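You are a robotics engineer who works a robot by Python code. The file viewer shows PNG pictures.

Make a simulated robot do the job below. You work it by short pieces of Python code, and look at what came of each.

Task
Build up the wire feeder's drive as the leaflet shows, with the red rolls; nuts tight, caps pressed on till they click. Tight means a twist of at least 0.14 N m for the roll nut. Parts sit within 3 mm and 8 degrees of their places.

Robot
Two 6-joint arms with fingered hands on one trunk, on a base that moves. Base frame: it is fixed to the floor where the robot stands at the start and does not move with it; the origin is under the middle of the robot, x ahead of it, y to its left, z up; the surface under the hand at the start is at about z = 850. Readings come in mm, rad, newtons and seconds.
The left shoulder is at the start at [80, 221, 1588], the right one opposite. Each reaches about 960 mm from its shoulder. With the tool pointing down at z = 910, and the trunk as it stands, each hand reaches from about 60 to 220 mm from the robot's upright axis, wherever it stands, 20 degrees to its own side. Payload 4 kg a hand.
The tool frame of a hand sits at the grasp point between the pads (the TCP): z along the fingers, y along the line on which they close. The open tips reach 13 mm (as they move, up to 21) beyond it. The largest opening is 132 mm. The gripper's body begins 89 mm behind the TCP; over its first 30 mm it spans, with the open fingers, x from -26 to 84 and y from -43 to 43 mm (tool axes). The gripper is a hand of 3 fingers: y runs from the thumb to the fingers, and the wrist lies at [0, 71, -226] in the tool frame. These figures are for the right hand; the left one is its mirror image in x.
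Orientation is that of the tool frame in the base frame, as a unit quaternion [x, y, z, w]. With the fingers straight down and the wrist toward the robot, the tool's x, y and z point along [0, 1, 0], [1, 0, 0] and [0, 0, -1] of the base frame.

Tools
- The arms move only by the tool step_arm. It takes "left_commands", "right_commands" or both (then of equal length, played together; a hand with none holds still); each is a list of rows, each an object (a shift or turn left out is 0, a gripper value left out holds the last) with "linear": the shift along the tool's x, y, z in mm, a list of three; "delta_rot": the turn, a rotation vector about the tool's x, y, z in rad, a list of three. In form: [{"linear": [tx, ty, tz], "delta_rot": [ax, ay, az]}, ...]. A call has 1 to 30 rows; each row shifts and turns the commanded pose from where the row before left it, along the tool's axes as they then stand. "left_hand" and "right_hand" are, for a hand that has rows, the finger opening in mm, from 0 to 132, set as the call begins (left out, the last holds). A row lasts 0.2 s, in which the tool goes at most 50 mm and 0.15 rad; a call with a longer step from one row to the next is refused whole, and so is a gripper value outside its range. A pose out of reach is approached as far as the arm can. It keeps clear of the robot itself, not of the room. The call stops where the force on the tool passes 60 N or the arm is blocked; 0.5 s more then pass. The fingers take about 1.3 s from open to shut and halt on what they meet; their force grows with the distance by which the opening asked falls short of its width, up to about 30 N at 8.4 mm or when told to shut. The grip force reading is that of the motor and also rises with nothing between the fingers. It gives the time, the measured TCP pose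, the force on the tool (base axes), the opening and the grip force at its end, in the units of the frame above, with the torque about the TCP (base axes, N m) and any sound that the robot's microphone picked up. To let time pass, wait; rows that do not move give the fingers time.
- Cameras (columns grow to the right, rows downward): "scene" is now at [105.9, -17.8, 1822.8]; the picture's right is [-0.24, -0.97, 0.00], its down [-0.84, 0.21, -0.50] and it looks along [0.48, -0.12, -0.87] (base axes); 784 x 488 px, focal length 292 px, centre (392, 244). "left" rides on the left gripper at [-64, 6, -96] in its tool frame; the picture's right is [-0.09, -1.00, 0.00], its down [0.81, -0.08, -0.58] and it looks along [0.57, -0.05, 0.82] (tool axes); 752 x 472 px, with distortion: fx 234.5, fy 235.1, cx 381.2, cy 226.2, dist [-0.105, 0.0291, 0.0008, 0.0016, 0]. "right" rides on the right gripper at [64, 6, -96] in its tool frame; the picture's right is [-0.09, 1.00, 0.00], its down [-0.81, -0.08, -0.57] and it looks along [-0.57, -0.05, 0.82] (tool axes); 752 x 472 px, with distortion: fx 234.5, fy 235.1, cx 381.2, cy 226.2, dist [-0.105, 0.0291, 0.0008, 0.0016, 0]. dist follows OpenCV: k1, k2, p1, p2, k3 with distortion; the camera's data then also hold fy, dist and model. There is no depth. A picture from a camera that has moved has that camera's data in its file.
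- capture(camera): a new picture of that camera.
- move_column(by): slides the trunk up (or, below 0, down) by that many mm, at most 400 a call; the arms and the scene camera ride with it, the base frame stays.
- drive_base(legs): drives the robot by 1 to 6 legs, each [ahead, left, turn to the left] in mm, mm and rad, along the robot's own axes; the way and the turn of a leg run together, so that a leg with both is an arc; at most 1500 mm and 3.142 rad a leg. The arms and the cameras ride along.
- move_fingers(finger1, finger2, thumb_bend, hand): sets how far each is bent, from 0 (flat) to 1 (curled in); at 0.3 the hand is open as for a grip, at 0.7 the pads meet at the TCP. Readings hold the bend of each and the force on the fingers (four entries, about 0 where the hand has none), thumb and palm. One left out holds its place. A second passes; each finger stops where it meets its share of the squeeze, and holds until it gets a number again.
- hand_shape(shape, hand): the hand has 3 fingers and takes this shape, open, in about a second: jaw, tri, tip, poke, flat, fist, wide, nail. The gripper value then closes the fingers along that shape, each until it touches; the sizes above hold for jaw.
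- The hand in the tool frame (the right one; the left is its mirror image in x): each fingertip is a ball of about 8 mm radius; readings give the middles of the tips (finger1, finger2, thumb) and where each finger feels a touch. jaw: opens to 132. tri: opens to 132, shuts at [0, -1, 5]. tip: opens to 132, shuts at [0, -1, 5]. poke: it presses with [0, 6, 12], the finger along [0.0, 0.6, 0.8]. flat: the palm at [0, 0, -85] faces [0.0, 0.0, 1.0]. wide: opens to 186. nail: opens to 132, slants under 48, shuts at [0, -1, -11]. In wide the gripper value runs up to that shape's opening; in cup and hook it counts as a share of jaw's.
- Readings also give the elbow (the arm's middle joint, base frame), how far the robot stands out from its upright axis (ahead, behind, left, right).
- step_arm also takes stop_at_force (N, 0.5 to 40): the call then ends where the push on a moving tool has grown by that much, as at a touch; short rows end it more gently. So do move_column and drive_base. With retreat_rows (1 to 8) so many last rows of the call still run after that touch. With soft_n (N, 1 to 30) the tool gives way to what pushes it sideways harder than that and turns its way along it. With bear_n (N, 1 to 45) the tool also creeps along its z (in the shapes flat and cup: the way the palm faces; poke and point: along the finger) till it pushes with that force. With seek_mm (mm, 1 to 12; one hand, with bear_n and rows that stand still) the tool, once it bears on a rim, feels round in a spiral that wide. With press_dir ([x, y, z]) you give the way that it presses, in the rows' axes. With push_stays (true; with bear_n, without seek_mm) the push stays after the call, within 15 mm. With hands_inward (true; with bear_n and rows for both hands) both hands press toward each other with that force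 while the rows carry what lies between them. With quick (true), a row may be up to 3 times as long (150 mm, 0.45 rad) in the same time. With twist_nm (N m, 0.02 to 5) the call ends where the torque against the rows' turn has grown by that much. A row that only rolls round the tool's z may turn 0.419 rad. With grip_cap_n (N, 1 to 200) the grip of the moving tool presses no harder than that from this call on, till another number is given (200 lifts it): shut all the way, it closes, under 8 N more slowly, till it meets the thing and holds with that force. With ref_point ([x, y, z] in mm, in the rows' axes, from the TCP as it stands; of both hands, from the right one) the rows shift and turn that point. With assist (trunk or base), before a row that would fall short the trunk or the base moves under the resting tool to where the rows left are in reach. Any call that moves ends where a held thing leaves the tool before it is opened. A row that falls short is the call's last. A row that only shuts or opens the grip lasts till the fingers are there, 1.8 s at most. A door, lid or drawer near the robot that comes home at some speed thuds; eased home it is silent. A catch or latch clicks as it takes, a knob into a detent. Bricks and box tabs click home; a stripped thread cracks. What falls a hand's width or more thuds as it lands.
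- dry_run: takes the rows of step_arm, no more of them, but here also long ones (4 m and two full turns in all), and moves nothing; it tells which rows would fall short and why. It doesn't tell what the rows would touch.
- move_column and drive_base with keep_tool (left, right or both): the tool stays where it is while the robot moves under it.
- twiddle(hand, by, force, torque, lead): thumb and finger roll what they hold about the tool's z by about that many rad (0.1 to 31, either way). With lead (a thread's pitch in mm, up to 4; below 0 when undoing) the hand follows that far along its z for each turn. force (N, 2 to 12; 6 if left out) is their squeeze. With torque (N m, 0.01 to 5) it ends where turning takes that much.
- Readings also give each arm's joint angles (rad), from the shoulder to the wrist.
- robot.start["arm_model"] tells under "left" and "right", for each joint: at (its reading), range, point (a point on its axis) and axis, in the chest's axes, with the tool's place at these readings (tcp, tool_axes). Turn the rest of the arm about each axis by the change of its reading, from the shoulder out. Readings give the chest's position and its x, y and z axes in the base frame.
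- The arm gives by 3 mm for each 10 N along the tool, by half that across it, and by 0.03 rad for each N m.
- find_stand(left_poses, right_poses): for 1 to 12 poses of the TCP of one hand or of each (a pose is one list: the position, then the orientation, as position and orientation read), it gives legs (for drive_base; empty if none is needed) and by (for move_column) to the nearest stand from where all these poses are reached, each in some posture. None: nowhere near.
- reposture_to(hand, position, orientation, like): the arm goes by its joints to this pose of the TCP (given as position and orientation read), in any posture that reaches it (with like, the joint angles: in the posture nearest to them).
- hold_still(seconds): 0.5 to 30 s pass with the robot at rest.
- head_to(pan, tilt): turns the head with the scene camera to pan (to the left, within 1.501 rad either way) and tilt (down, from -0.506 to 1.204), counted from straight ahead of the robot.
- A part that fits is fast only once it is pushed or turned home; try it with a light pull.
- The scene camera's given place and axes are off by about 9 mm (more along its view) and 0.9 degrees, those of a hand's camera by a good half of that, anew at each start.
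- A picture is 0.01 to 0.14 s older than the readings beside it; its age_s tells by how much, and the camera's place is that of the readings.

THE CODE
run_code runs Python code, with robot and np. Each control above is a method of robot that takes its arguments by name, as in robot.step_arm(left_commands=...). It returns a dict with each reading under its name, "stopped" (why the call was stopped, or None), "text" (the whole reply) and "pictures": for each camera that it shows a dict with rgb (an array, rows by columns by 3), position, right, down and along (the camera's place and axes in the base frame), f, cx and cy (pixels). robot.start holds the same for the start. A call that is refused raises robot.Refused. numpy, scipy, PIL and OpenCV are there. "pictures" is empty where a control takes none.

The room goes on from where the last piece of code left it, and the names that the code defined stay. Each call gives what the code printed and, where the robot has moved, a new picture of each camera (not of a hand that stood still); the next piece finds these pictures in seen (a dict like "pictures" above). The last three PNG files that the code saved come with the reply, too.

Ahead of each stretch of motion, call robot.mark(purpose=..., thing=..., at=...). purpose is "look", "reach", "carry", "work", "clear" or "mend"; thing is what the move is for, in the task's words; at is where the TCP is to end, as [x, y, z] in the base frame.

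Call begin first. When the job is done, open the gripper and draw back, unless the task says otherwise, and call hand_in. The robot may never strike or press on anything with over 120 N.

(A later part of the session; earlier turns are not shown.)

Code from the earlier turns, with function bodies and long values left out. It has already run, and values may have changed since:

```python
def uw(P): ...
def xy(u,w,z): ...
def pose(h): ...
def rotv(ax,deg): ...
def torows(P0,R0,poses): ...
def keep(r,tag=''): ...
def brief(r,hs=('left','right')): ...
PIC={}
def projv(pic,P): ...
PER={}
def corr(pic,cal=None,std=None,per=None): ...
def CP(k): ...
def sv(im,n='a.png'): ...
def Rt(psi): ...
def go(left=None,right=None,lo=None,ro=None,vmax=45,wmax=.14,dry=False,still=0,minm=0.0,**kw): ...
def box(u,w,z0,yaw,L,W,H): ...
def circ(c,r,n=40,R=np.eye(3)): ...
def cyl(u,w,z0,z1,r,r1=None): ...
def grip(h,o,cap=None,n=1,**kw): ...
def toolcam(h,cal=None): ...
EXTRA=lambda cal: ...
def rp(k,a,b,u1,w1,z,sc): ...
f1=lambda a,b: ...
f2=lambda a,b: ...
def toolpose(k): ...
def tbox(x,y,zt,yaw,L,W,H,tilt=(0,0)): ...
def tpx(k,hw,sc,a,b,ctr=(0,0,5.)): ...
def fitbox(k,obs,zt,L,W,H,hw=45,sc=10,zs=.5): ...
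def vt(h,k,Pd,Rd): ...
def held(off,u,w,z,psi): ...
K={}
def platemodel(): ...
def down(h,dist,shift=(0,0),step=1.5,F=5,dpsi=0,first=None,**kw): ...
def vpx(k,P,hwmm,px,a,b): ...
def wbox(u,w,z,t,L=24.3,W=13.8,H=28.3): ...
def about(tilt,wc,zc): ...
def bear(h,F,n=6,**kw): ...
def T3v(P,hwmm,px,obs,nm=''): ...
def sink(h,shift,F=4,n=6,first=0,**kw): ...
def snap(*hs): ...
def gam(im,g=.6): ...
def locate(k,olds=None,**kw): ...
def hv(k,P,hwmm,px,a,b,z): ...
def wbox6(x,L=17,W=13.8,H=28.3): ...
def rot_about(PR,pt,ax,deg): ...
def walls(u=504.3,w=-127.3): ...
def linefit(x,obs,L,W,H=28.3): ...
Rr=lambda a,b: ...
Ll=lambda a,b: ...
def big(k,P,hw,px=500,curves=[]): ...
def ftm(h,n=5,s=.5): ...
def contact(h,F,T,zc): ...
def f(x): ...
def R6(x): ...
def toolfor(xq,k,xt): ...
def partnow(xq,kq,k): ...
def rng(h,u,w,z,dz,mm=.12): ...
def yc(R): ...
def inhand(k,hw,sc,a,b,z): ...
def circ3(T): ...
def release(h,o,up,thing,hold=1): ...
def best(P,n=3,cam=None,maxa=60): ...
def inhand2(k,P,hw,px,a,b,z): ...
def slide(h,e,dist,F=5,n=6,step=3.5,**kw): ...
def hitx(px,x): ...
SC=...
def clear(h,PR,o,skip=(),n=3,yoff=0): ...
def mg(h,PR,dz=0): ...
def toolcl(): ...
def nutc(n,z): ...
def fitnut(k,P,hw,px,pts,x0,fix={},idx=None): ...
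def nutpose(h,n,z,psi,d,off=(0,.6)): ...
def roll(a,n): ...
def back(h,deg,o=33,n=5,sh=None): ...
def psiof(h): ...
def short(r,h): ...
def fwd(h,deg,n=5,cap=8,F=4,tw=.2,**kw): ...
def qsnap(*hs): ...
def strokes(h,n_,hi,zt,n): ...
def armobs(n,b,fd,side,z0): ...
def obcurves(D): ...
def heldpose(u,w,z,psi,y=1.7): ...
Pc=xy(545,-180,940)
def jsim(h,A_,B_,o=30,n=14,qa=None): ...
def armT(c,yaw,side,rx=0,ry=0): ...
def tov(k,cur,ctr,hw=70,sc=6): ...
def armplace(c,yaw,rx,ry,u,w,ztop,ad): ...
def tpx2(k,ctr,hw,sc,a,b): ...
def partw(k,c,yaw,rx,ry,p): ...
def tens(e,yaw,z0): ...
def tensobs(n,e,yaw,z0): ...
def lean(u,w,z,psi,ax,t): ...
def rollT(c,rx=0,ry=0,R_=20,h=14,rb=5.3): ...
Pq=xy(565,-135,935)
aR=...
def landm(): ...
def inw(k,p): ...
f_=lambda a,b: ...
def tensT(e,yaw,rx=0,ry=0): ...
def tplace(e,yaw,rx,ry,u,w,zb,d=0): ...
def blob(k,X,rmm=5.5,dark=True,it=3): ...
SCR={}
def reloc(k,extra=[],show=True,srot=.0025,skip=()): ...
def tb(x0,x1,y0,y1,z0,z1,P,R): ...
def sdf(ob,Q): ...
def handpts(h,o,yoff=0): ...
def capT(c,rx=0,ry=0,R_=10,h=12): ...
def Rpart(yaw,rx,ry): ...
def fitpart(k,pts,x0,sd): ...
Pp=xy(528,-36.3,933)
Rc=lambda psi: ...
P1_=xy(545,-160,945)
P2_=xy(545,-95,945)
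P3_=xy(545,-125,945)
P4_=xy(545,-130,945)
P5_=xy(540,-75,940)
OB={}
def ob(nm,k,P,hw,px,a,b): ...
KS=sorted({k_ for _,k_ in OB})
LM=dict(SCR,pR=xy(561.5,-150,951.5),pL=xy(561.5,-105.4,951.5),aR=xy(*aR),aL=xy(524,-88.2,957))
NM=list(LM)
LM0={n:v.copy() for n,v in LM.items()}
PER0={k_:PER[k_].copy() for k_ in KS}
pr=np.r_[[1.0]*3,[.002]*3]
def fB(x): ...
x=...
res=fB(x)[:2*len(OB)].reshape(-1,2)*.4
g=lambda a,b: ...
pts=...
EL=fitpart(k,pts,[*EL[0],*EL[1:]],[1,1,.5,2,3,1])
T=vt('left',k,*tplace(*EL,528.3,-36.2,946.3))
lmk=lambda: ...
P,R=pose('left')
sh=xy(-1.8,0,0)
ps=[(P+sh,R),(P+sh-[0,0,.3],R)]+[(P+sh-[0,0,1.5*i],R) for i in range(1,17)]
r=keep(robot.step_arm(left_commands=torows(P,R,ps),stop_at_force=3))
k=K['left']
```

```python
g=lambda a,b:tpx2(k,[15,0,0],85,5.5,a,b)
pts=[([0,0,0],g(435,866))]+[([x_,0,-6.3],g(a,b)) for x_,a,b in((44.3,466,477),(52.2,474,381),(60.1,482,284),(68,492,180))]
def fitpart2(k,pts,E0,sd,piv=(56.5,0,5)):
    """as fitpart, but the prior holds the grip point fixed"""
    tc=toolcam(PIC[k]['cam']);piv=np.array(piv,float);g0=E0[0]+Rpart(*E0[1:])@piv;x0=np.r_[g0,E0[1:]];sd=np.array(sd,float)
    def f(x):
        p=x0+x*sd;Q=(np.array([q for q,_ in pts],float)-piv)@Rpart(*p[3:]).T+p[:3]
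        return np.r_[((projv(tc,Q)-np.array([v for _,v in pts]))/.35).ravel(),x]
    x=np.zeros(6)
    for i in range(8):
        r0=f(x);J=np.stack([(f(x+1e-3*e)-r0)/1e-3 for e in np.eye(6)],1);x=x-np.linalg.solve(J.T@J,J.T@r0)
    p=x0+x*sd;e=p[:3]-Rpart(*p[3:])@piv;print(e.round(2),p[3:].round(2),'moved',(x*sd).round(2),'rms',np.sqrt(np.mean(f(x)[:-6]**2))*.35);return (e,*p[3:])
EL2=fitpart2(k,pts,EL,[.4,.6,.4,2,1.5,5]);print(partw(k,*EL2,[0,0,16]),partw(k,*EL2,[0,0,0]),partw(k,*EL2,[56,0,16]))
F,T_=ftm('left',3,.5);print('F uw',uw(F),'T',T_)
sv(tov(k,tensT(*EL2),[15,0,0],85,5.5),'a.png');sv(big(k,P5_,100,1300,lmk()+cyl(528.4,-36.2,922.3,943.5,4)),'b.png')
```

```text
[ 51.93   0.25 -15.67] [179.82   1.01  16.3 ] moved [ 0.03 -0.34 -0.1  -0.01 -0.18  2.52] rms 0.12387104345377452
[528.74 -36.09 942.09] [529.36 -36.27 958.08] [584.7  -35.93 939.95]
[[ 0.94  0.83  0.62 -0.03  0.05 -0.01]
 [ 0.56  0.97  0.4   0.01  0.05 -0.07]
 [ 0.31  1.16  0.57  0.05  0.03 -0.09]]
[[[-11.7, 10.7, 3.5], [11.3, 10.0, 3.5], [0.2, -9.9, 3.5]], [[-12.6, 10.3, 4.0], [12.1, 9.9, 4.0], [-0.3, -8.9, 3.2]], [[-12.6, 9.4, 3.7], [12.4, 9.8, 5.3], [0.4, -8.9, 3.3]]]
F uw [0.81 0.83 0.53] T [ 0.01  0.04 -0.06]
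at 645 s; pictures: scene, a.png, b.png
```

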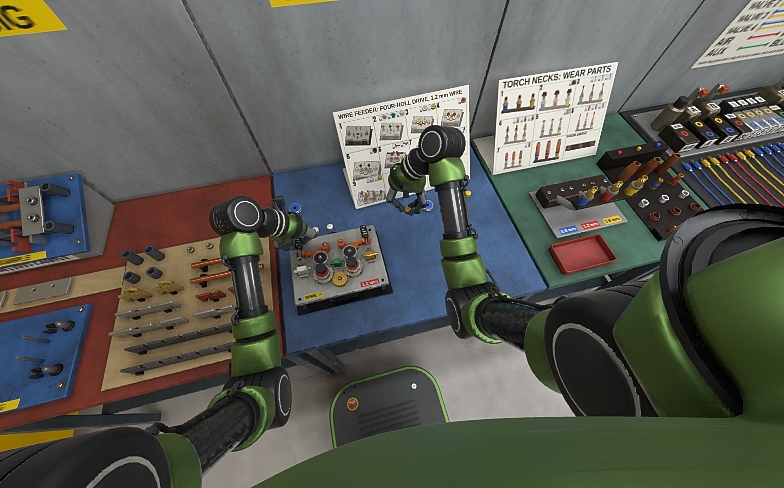

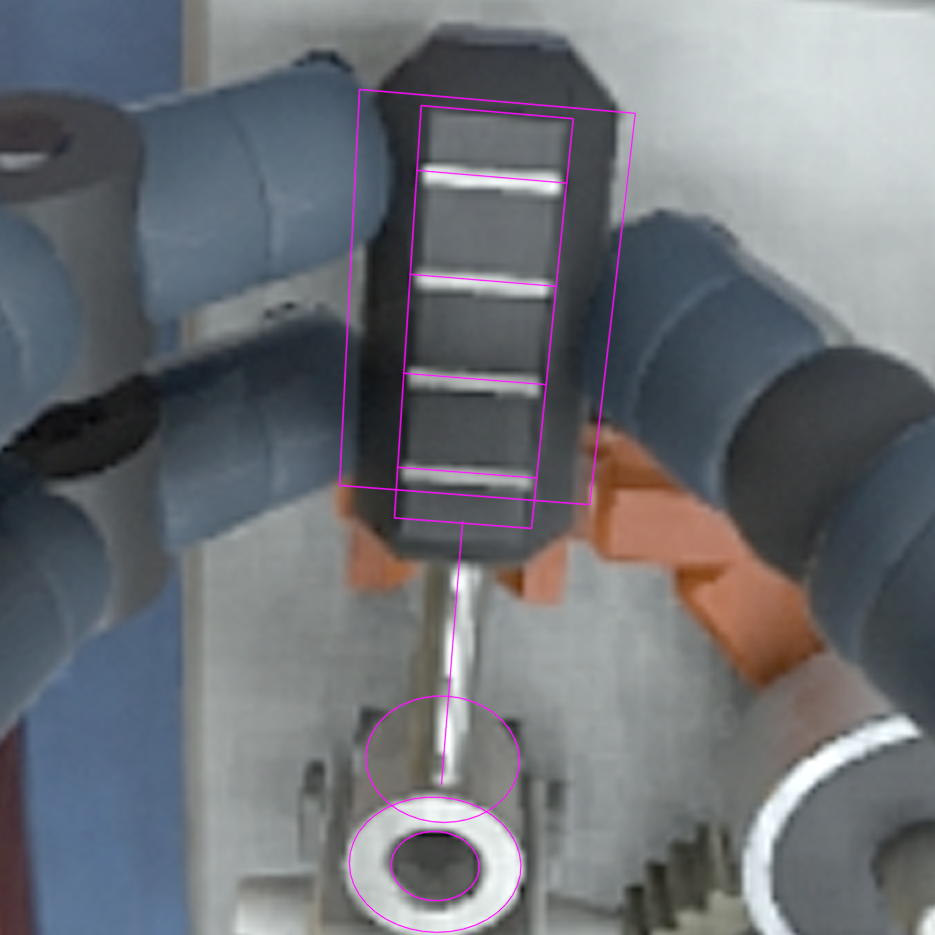

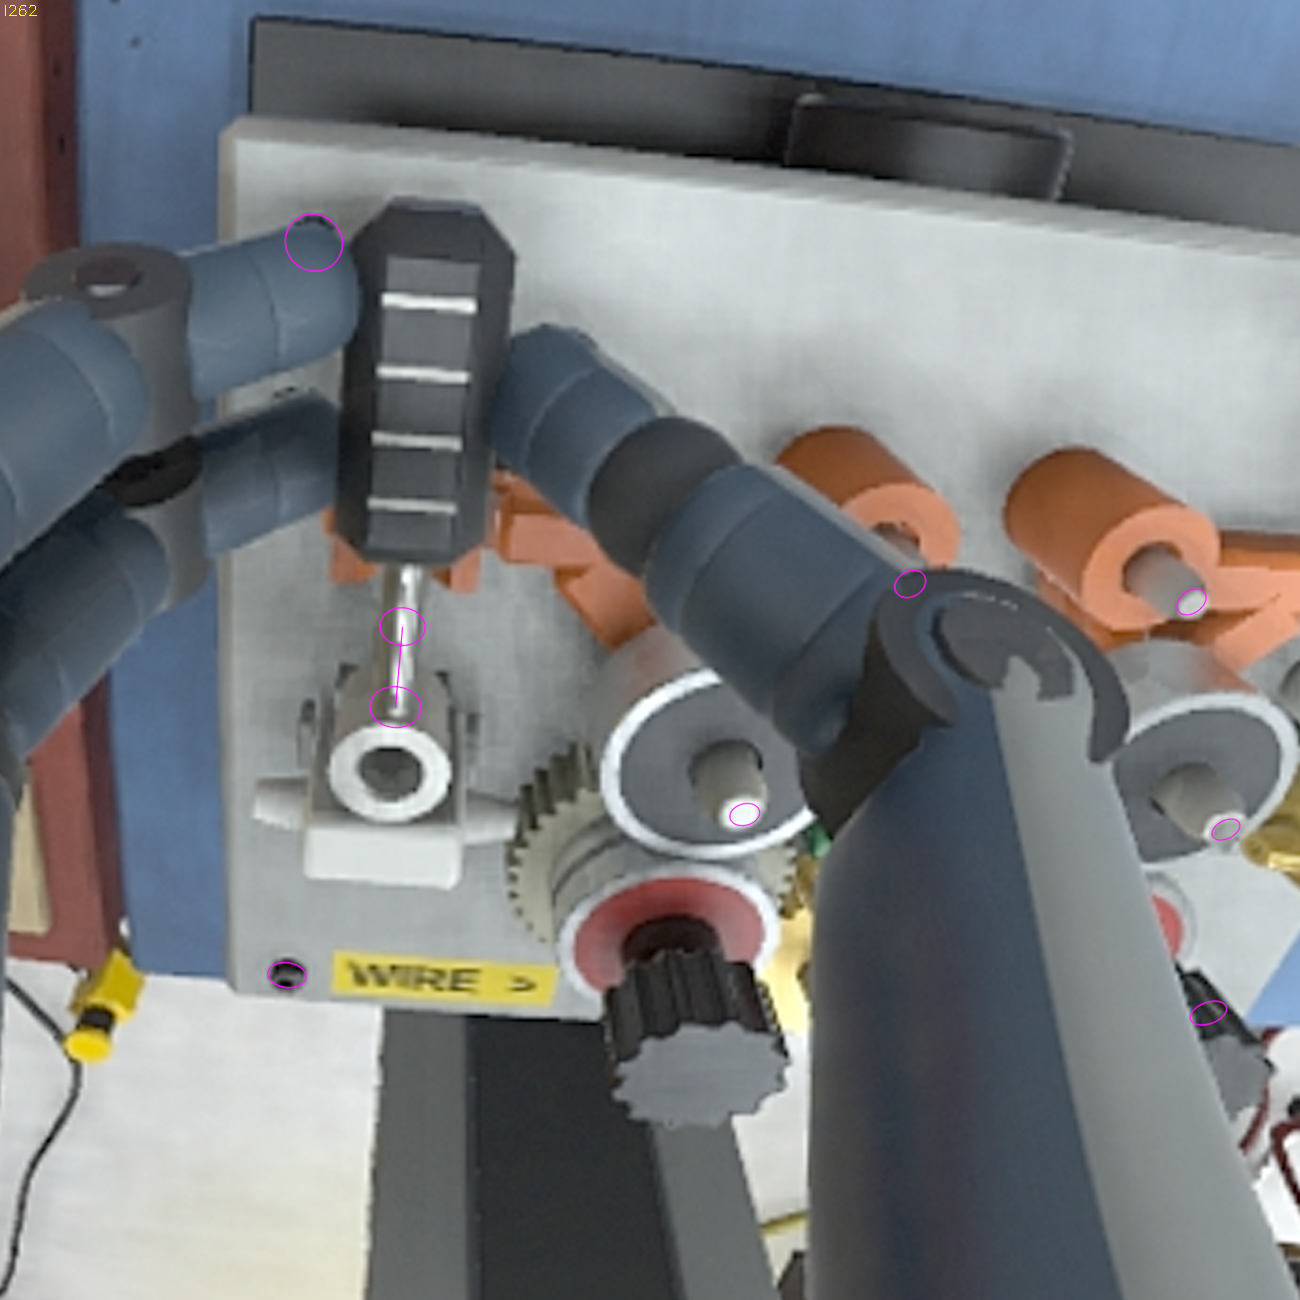

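```python
T=vt('left',k,*tplace(*EL2,528.74+0.7,-36.09+0.8,942.0));P,R=pose('left');print(uw(T[0])-uw(P))
ps=[T,T]+[(T[0]-[0,0,1.5*i],T[1]) for i in range(1,15)]
r=keep(robot.step_arm(left_commands=torows(P,R,ps),stop_at_force=3.5));brief(r,('left',));print(P[2]-pose('left')[0][2])
snap('left');k=K['left'];print(partw(k,*EL2,[0,0,16]))
sv(tov(k,tensT(*EL2),[15,0,0],85,5.5),'a.png')
```

```text
[0.14 0.82 2.  ]
stopped: stopped in row 16 (left hand): the force on the tool changed by as much as was asked; the commanded pose now lies on the row's line, as far along as the tool got | t 649.5 | chest [77.0, -157.9, 1414.2]
left [577.   94.2 937.5] uw [583.53 -35.97 937.5 ] psi 103.1 tilt 16.2 F [0.0, 0.2, 1.1] T [-0.01, 0.02, 0.0] open 17.6 grip 22.1
  > left joints allow a turn about the tool's z of: [0.524, -1.222]
  > stopped in row 16 (left hand): the force on the tool changed by as much as was asked; the commanded pose now lies on the row's line, as far along as the tool got
16.299999999999955
l263 n 182 med 0.16 corr [1.36 0.53 0.05] sd [0.14 0.14 0.16] | tool [583.23 -35.14 938.12] psi 90.2 z-axis [15.98  0.97]
[528.96 -35.11 922.69]
at 649 s; pictures: scene, left, a.png
```

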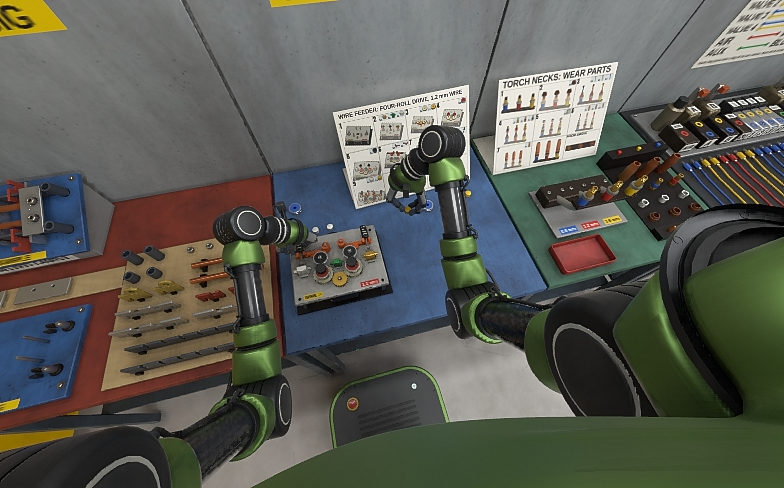

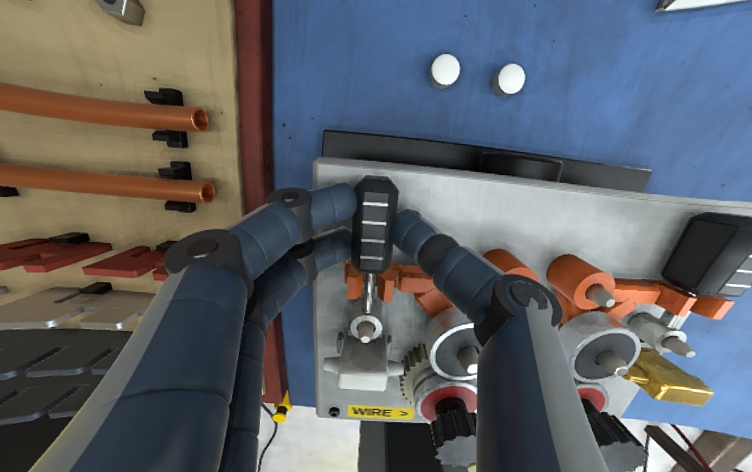

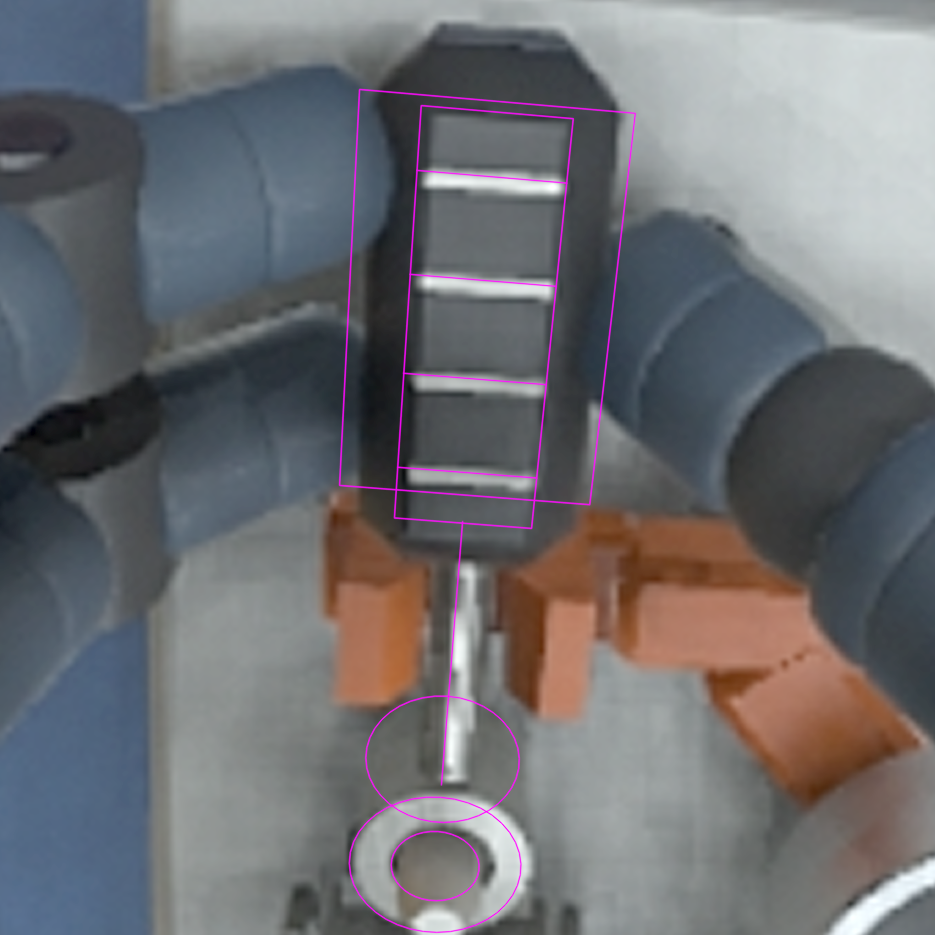

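```python
r=release('left',28,45,'left tensioner',hold=2)
qsnap('left');k=K['left']
SC.update(tensobs('tL',(528.4,-36.0),0,922.3))
sv(big(k,P5_,100,1100,lmk()+tens((528.4,-36.0),0,922.3)),'b.png')
Pw=xy(673,-98,858)
cur=cyl(673,-75,851.5,863,9)+cyl(673,-121,851.5,863,9)
sv(np.vstack([np.hstack([big(k_,Pw,45,600,cur) for k_ in('l263','l259','l257')]),np.hstack([big(k_,Pw,45,600,cur) for k_ in('r223','r251','l241')])]),'a.png')
```

```text
stopped: None | t 652.1 | chest [77.0, -158.0, 1414.3]
left [575.5  94.5 981.9] uw [582.13 -35.35 981.9 ] psi 103.0 tilt 16.3 F [0.3, 0.9, 0.4] T [0.02, 0.03, 0.01] open 28.5 grip 0.1
  > left joints allow a turn about the tool's z of: [0.349, -1.222]
at 652 s; pictures: scene, left, b.png, a.png
```

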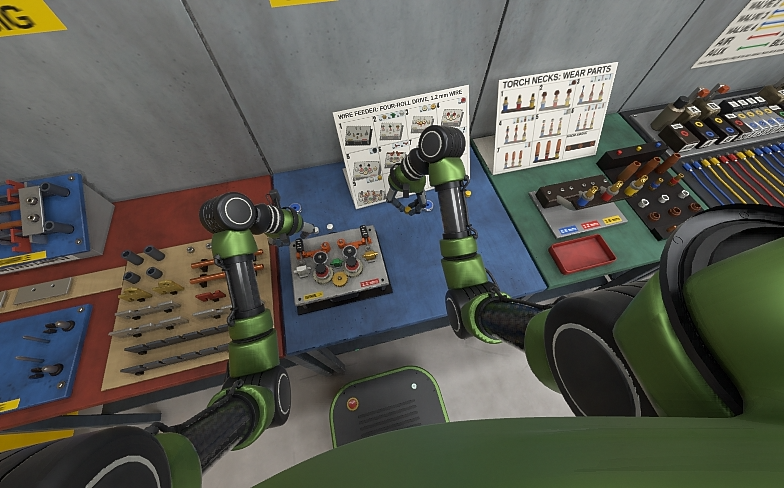

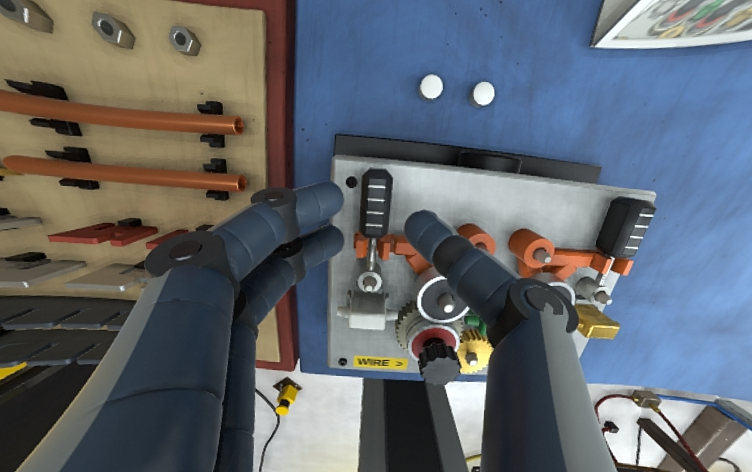

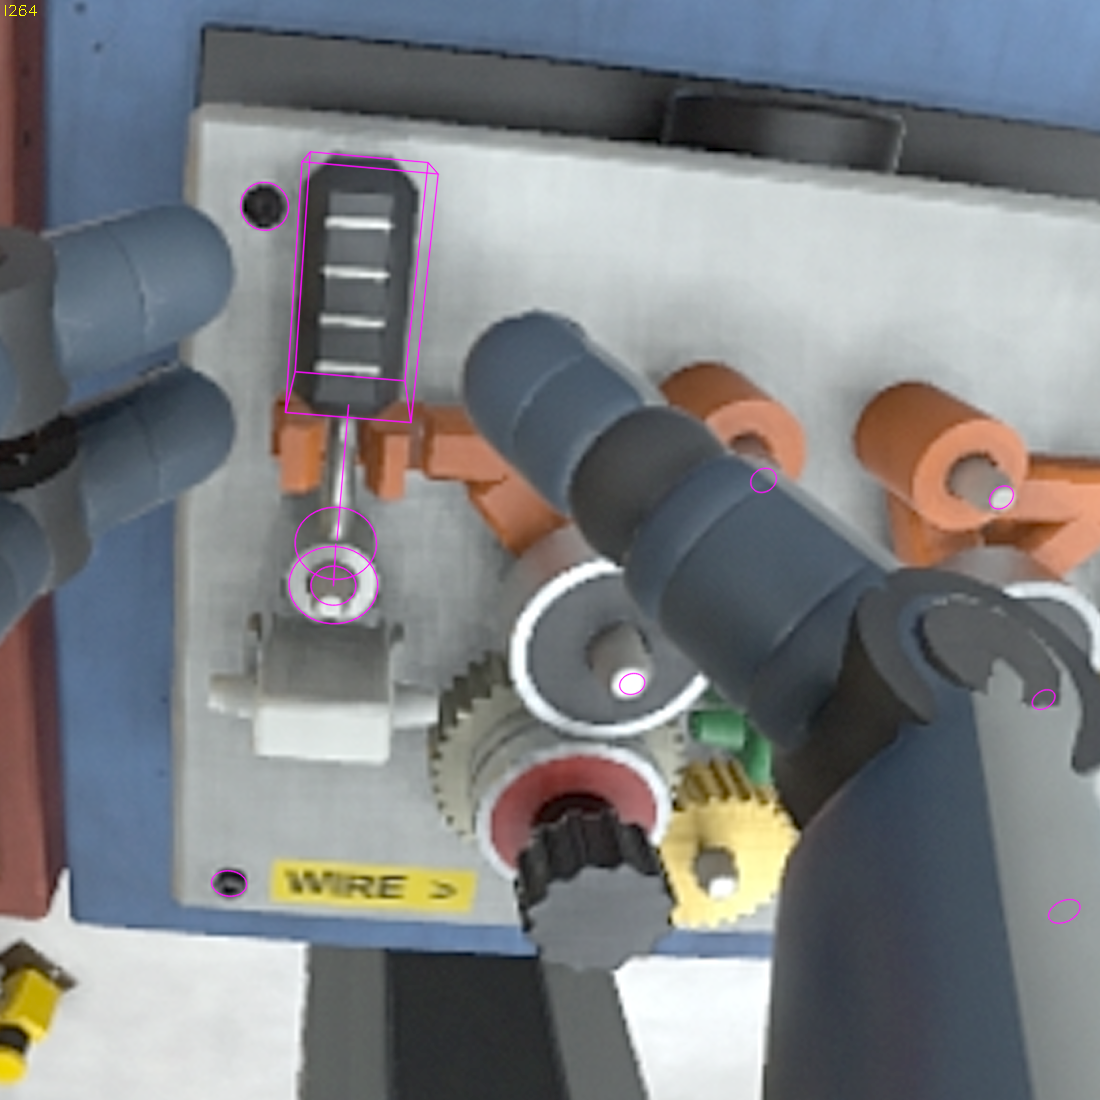

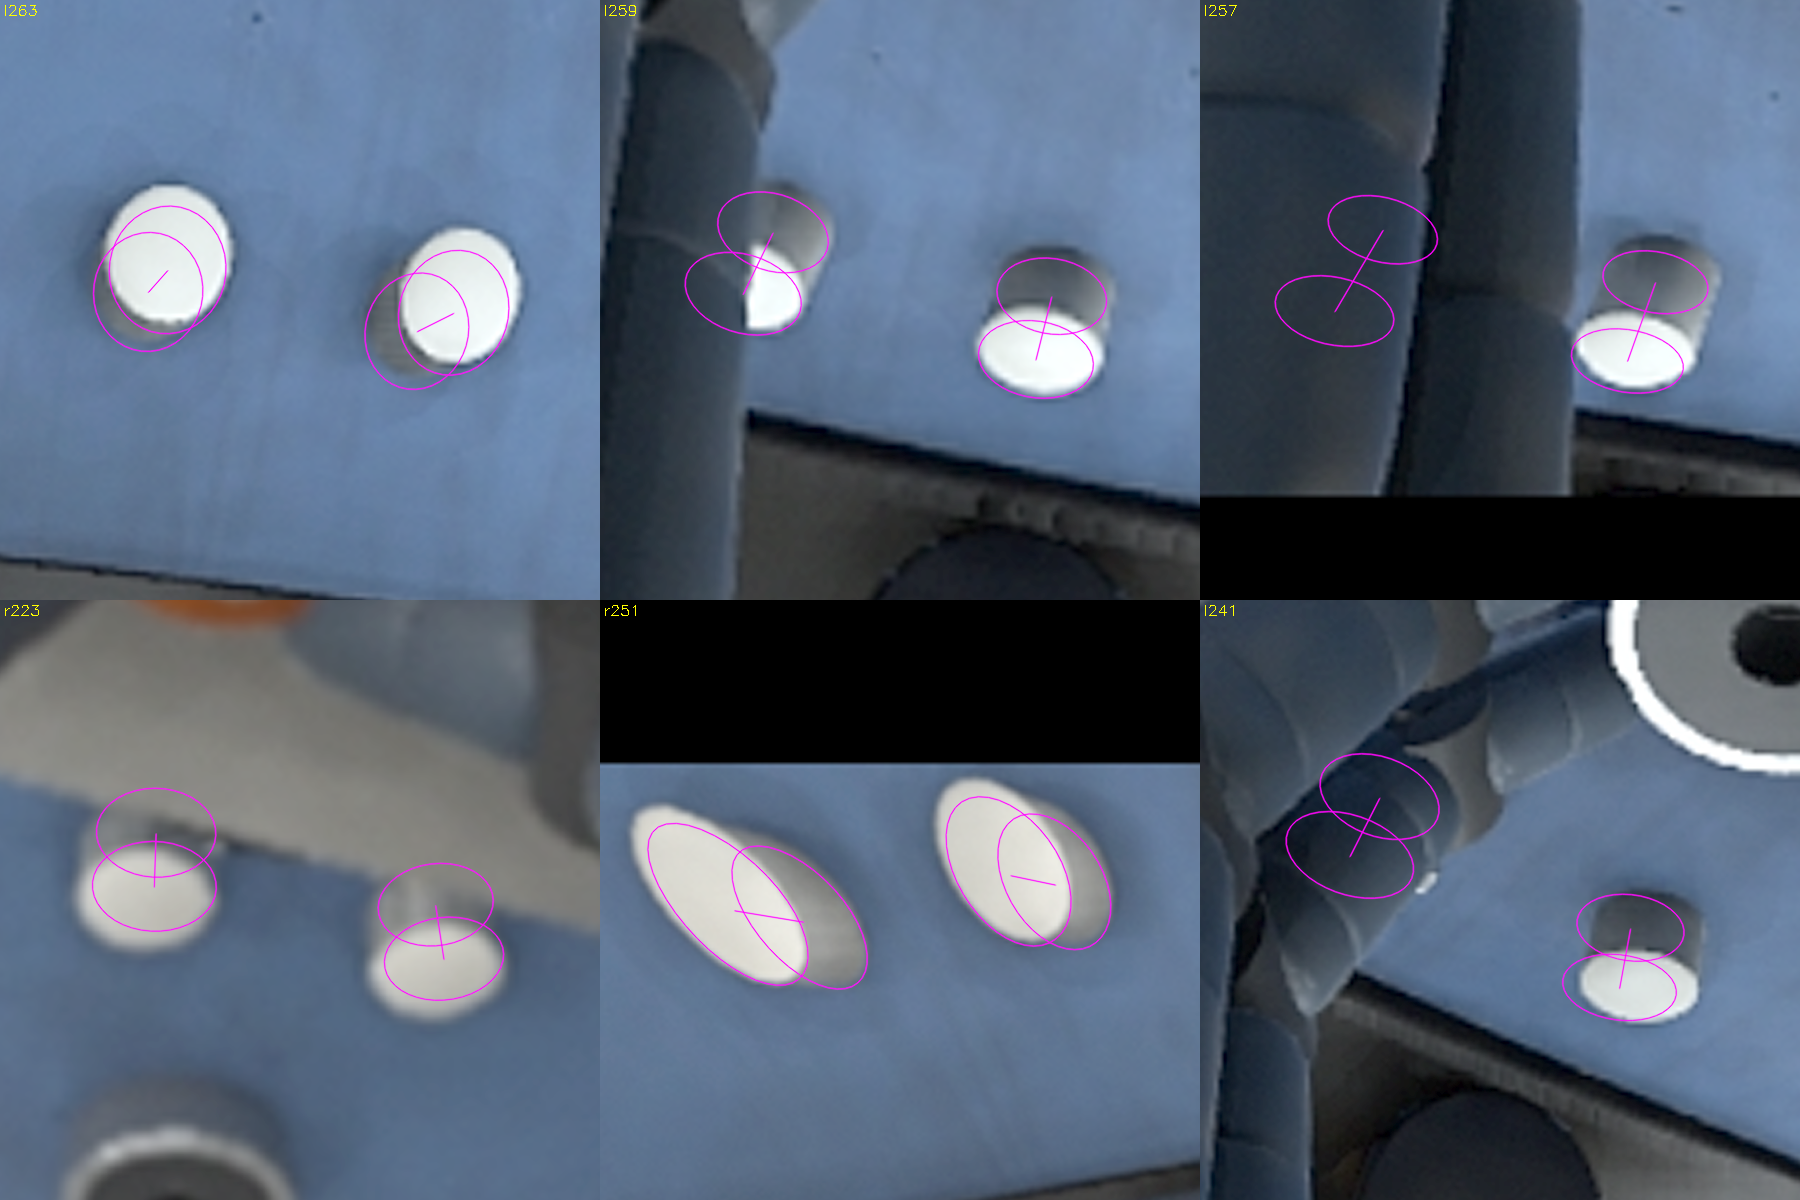

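```python
W1=T3v(Pw,45,600,[('l263',168,253),('r223',436,971),('r251',720,895)],'W1');W2=T3v(Pw,45,600,[('l263',461,296),('l259',1041,351),('l257',1636,351),('r223',146,898),('r251',1004,860)],'W2')
SC['capW1']=('c',W1[0],W1[1],851.5,863,9.8);SC['capW2']=('c',W2[0],W2[1],851.5,863,9.8)
SC['blackL']=('c',524.5,-88.4,933.5,947.5,20);SC['Lax']=('c',524.5,-88.4,934,957.2,5);SC['Rax']=('c',524.3,-167.9,934,957.2,5)
def Rl(psi,a=-1.5): return Rt(psi)@rotv([1,0,0],a)
def capat(c,u,w,ztop,R): return xy(u,w,ztop)-R@np.array(c,float),R
for psi in(110,115,125,135,140,145):
    A=capat([0,2,1.5],W1[0],W1[1],863,Rl(psi));B=capat([0,2,1.5],561.8,-105.6,955,Rl(psi));C=capat([0,2,1.5],561.7,-149.8,955,Rl(psi))
    print(psi,'pick',mg('left',A),clear('left',A,26,n=1,skip=('capW1',)),'pivL',mg('left',(B[0]+[0,0,20],B[1])),clear('left',B,12,n=2,skip=('pivL',)),'pivR',mg('left',(C[0]+[0,0,20],C[1])),clear('left',C,12,n=2,skip=('pivR',)))
A=capat([0,2,1.5],W1[0],W1[1],863,Rl(125))
robot.mark(purpose='reach',thing='white cap',at=A[0].tolist())
r=go(left=[(xy(650,-62,980),Rl(110)),(A[0]+xy(0,0,60),A[1]),(A[0]+[0,0,20],A[1])],lo=24,still=1)
snap('left');k=K['left'];Pw1=xy(W1[0],W1[1],858)
sv(big(k,Pw1,30,700,cyl(W1[0],W1[1],851.5,863,9.7)),'a.png')
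```

```text
W1 [675.05 -74.93 863.45] [0.34, 0.42, 0.42]
W2 [ 675.28 -121.54  863.01] [0.28, 0.07, 0.64, 0.21, 0.62]
110 pick 0.64 [(5.1, 'capW2')] pivL 0.32 [(-0.8, 'blackL'), (1.9, 'Lboss')] pivR 0.37 [(1.8, 'Rboss'), (6.0, 'blackR')]
115 pick 0.68 [(6.9, 'capW2')] pivL 0.35 [(-0.7, 'blackL'), (1.9, 'Lboss')] pivR 0.4 [(1.8, 'Rboss'), (4.8, 'blackR')]
125 pick 0.73 [(11.1, 'capW2')] pivL 0.42 [(0.1, 'blackL'), (1.9, 'Lboss')] pivR 0.38 [(1.8, 'Rboss'), (2.7, 'blackR')]
135 pick 0.55 [(15.8, 'capW2')] pivL 0.29 [(1.6, 'blackL'), (1.9, 'Lboss')] pivR 0.21 [(1.1, 'blackR'), (1.8, 'Rboss')]
140 pick 0.45 [(17.2, 'plate')] pivL 0.21 [(1.9, 'Lboss'), (2.4, 'blackL')] pivR 0.13 [(0.4, 'blackR'), (1.8, 'Rboss')]
145 pick 0.35 [(15.9, 'plate')] pivL 0.13 [(1.9, 'Lboss'), (3.2, 'blackL')] pivR 0.05 [(-0.0, 'blackR'), (1.8, 'Rboss')]
stopped: None | t 654.3 | chest [77.5, -158.1, 1414.3]
left [676.3  75.  884.5] uw [676.11 -76.7  884.5 ] psi 137.6 tilt 1.8 F [0.6, 0.0, -0.4] T [0.0, 0.0, 0.02] open 24.1 grip 0.2
  > left joints allow a turn about the tool's z of: [1.571, -0.524]
l265 n 81 med 0.13 corr [-0.42  1.36 -0.44] sd [0.24 0.21 0.18] | tool [676.01 -77.04 884.27] psi 124.9 z-axis [-1.02  1.54]
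at 654 s; pictures: scene, left, a.png
```

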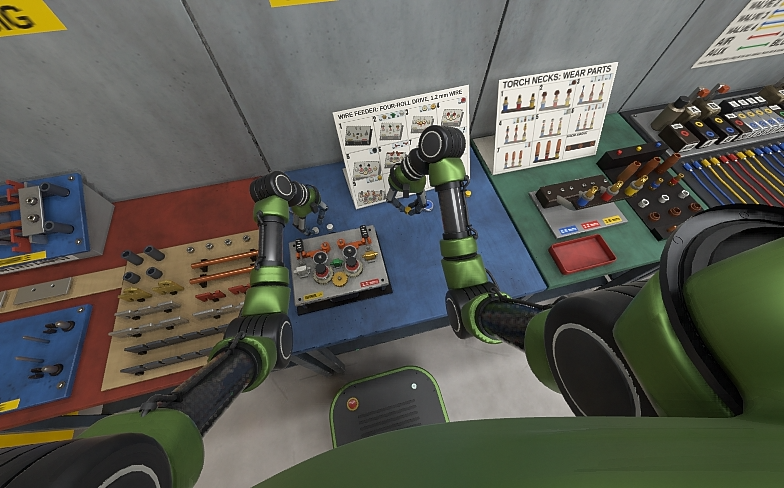

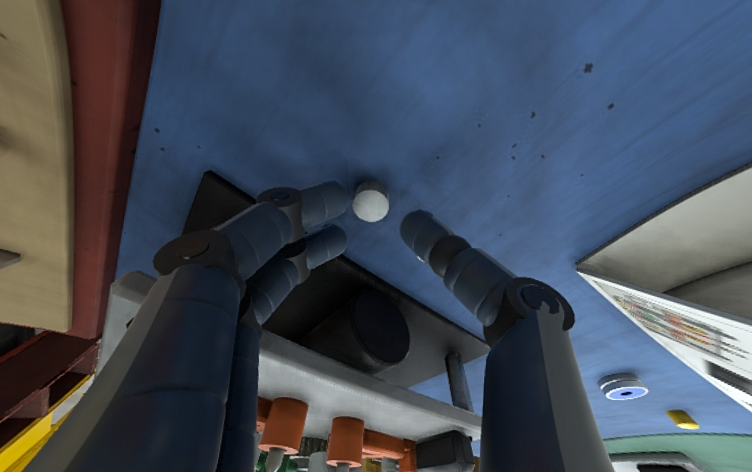

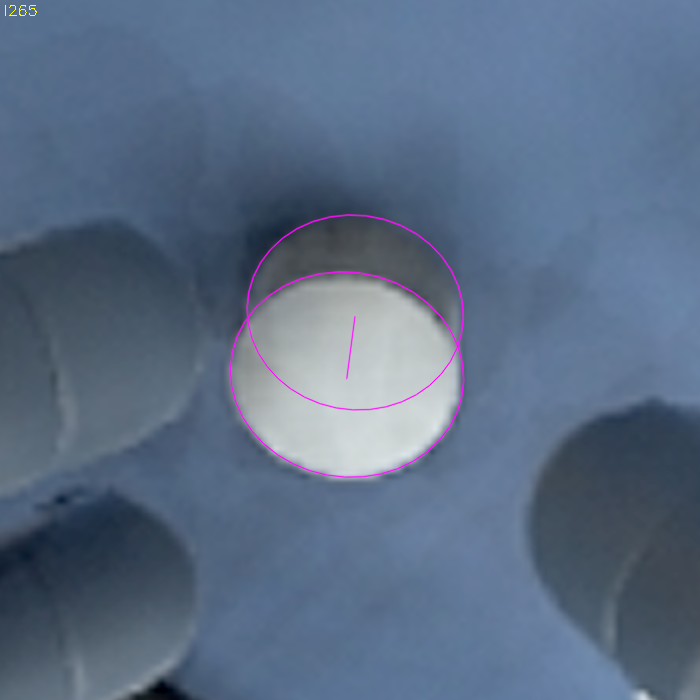

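```python
cb=hv(k,Pw1,30,700,345,379,863);print(cb)
T=vt('left',k,*capat([0,2,2.5],cb[0],cb[1],863,Rl(125)));print(uw(T[0]))
P,R=pose('left')
ps=[(T[0]+[0,0,z],T[1]) for z in(14,8,3.5,1,0,-0.7,-1.4,-2)]
r=keep(robot.step_arm(left_commands=torows(P,R,ps),stop_at_force=1.5));brief(r,('left',));print(r['left_finger forces'],r.get('left_touch'))
snap('left');k=K['left']
sv(tov(k,capT([0,2,1.8],1.5,0,9.7,11.5),[0,0,5],45,9),'b.png')
```

```text
[674.94 -74.88 863.  ]
[676.22 -76.23 865.68]
stopped: stopped in row 8 (left hand): the force on the tool changed by as much as was asked; the commanded pose now lies on the row's line, as far along as the tool got | t 656.5 | chest [76.8, -157.8, 1413.3]
left [677.5  74.5 864.8] uw [677.17 -77.45 864.8 ] psi 137.5 tilt 1.2 F [-0.4, 0.8, -0.1] T [0.02, 0.01, -0.02] open 24.2 grip 0.1
  > left joints allow a turn about the tool's z of: [1.92, -0.524]
  > stopped in row 8 (left hand): the force on the tool changed by as much as was asked; the commanded pose now lies on the row's line, as far along as the tool got
[0.0, 0.1, 0.0, 0.0, 0.1, 0.0] None
l266 n 63 med 0.2 corr [ 0.18  1.61 -0.04] sd [0.25 0.25 0.27] | tool [676.04 -76.88 865.19] psi 124.8 z-axis [-0.71  0.97]
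at 656 s; pictures: scene, left, b.png
```

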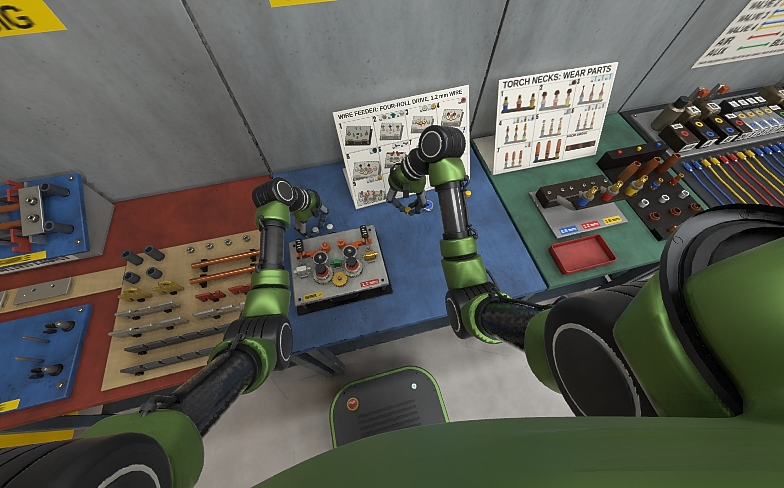

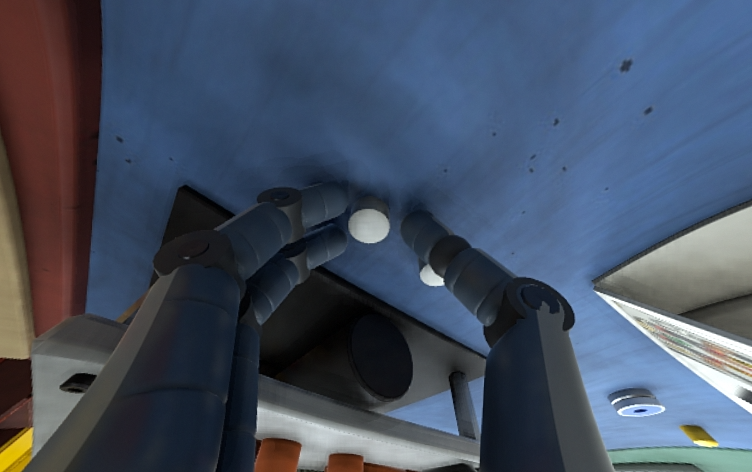

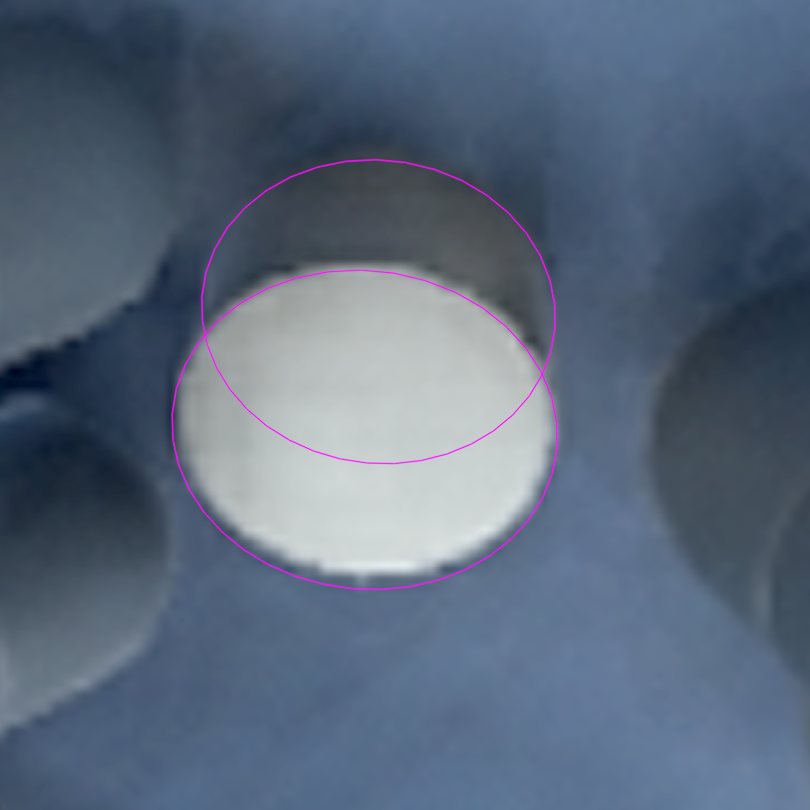

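```python
r=grip('left',0,cap=15,n=1)
snap('left');k=K['left']
sv(tov(k,capT([0,2,2.5],1.5,0,9.6,11.5),[0,0,5],45,9),'b.png')
```

```text
stopped: None | t 657.7 | chest [76.8, -157.8, 1413.3]
left [677.5  74.5 864.8] uw [677.17 -77.45 864.8 ] psi 137.5 tilt 1.2 F [-0.5, 0.8, 0.7] T [-0.02, -0.02, 0.0] open 10.2 grip 14.7
  > left joints allow a turn about the tool's z of: [1.92, -0.524]
  tips [[-11.4, 11.9, 4.7], [11.3, 10.5, 4.8], [-0.4, -13.5, 2.5]] ff [7.4, 7.5, 0.0, 0.1, 13.4, 0.1] [('left_touch', [[-7.9, 8.7, 5.2], [7.4, 7.3, 5.1], [-0.3, -6.6, 3.8]]), ('right_touch', [[7.4, 7.5, 4.9], [-8.1, 9.8, 4.0], [-0.2, -6.8, 4.0]])]
l267 n 68 med 0.17 corr [-0.07  1.84  0.12] sd [0.24 0.24 0.32] | tool [675.85 -76.74 865.34] psi 124.9 z-axis [-0.7   0.96]
at 658 s; pictures: scene, left, b.png
```

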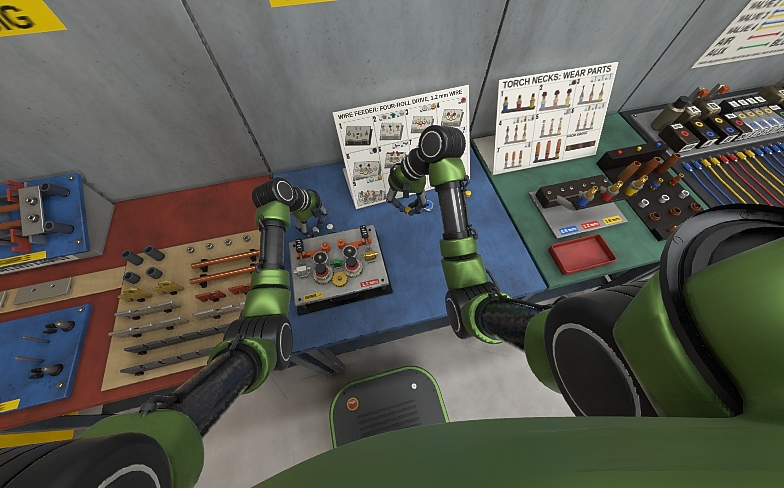

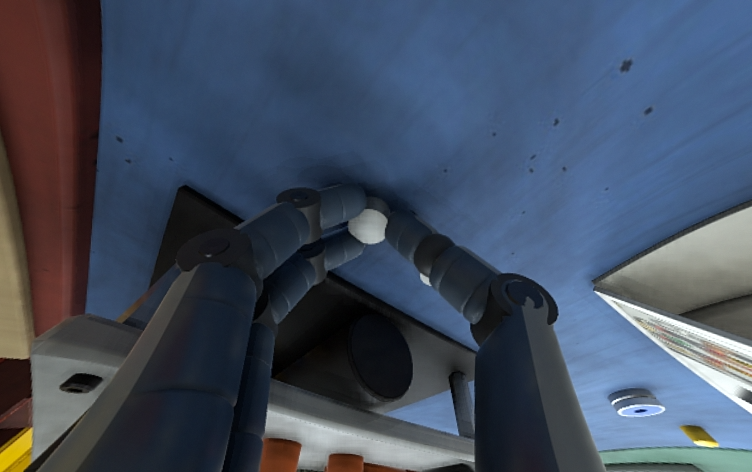

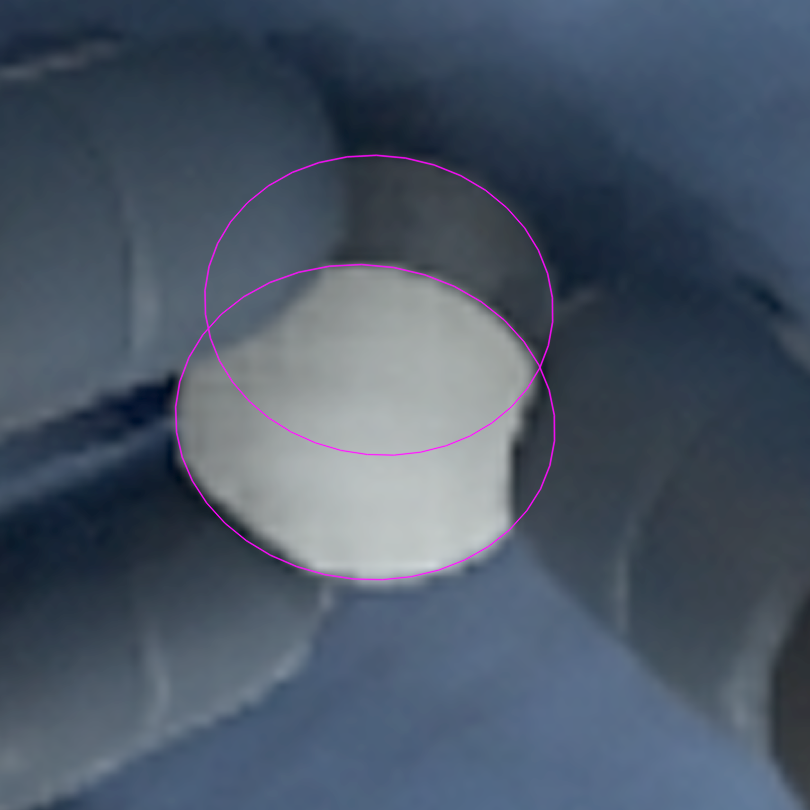

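```python
SC.pop('capW1',None);cW=np.array([0,2,2.5]);pL=uw(LM['pL']);pR=uw(LM['pR'])
H=capat(cW,pL[0],pL[1],966.5,Rl(137,-1.3));P,R=pose('left')
robot.mark(purpose='carry',thing='white cap',at=(H[0]-[0,0,11]).tolist())
r=go(left=[(P+[0,0,45],R),(xy(655,-82,975),Rl(130)),(H[0]+xy(12,3,14),H[1]),(H[0]+[0,0,7],H[1]),H],vmax=32,still=1)
snap('left');k=K['left']
sv(tov(k,capT(cW,1.5,0,9.6,11.5),[0,0,5],45,9),'a.png')
P6_=xy(555,-110,945);sv(big(k,P6_,95,1200,lmk()),'b.png');print(inw(k,cW+Rpart(0,1.5,0)@[0,0,11.5]))
```

```text
stopped: None | t 660.1 | chest [76.4, -158.0, 1413.4]
left [572.4  19.7 969.1] uw [ 562.54 -107.6   969.1 ] psi 150.0 tilt 1.7 F [0.3, 0.9, 0.4] T [0.0, 0.04, 0.0] open 10.2 grip 15.1
  > left joints allow a turn about the tool's z of: [1.047, -0.175]
l268 n 291 med 0.1 corr [0.13 2.13 0.06] sd [0.1  0.15 0.11] | tool [ 562.27 -106.63  969.79] psi 137.1 z-axis [-1.19  1.27]
[ 560.74 -105.17  955.85]
at 660 s; pictures: scene, left, a.png, b.png
```

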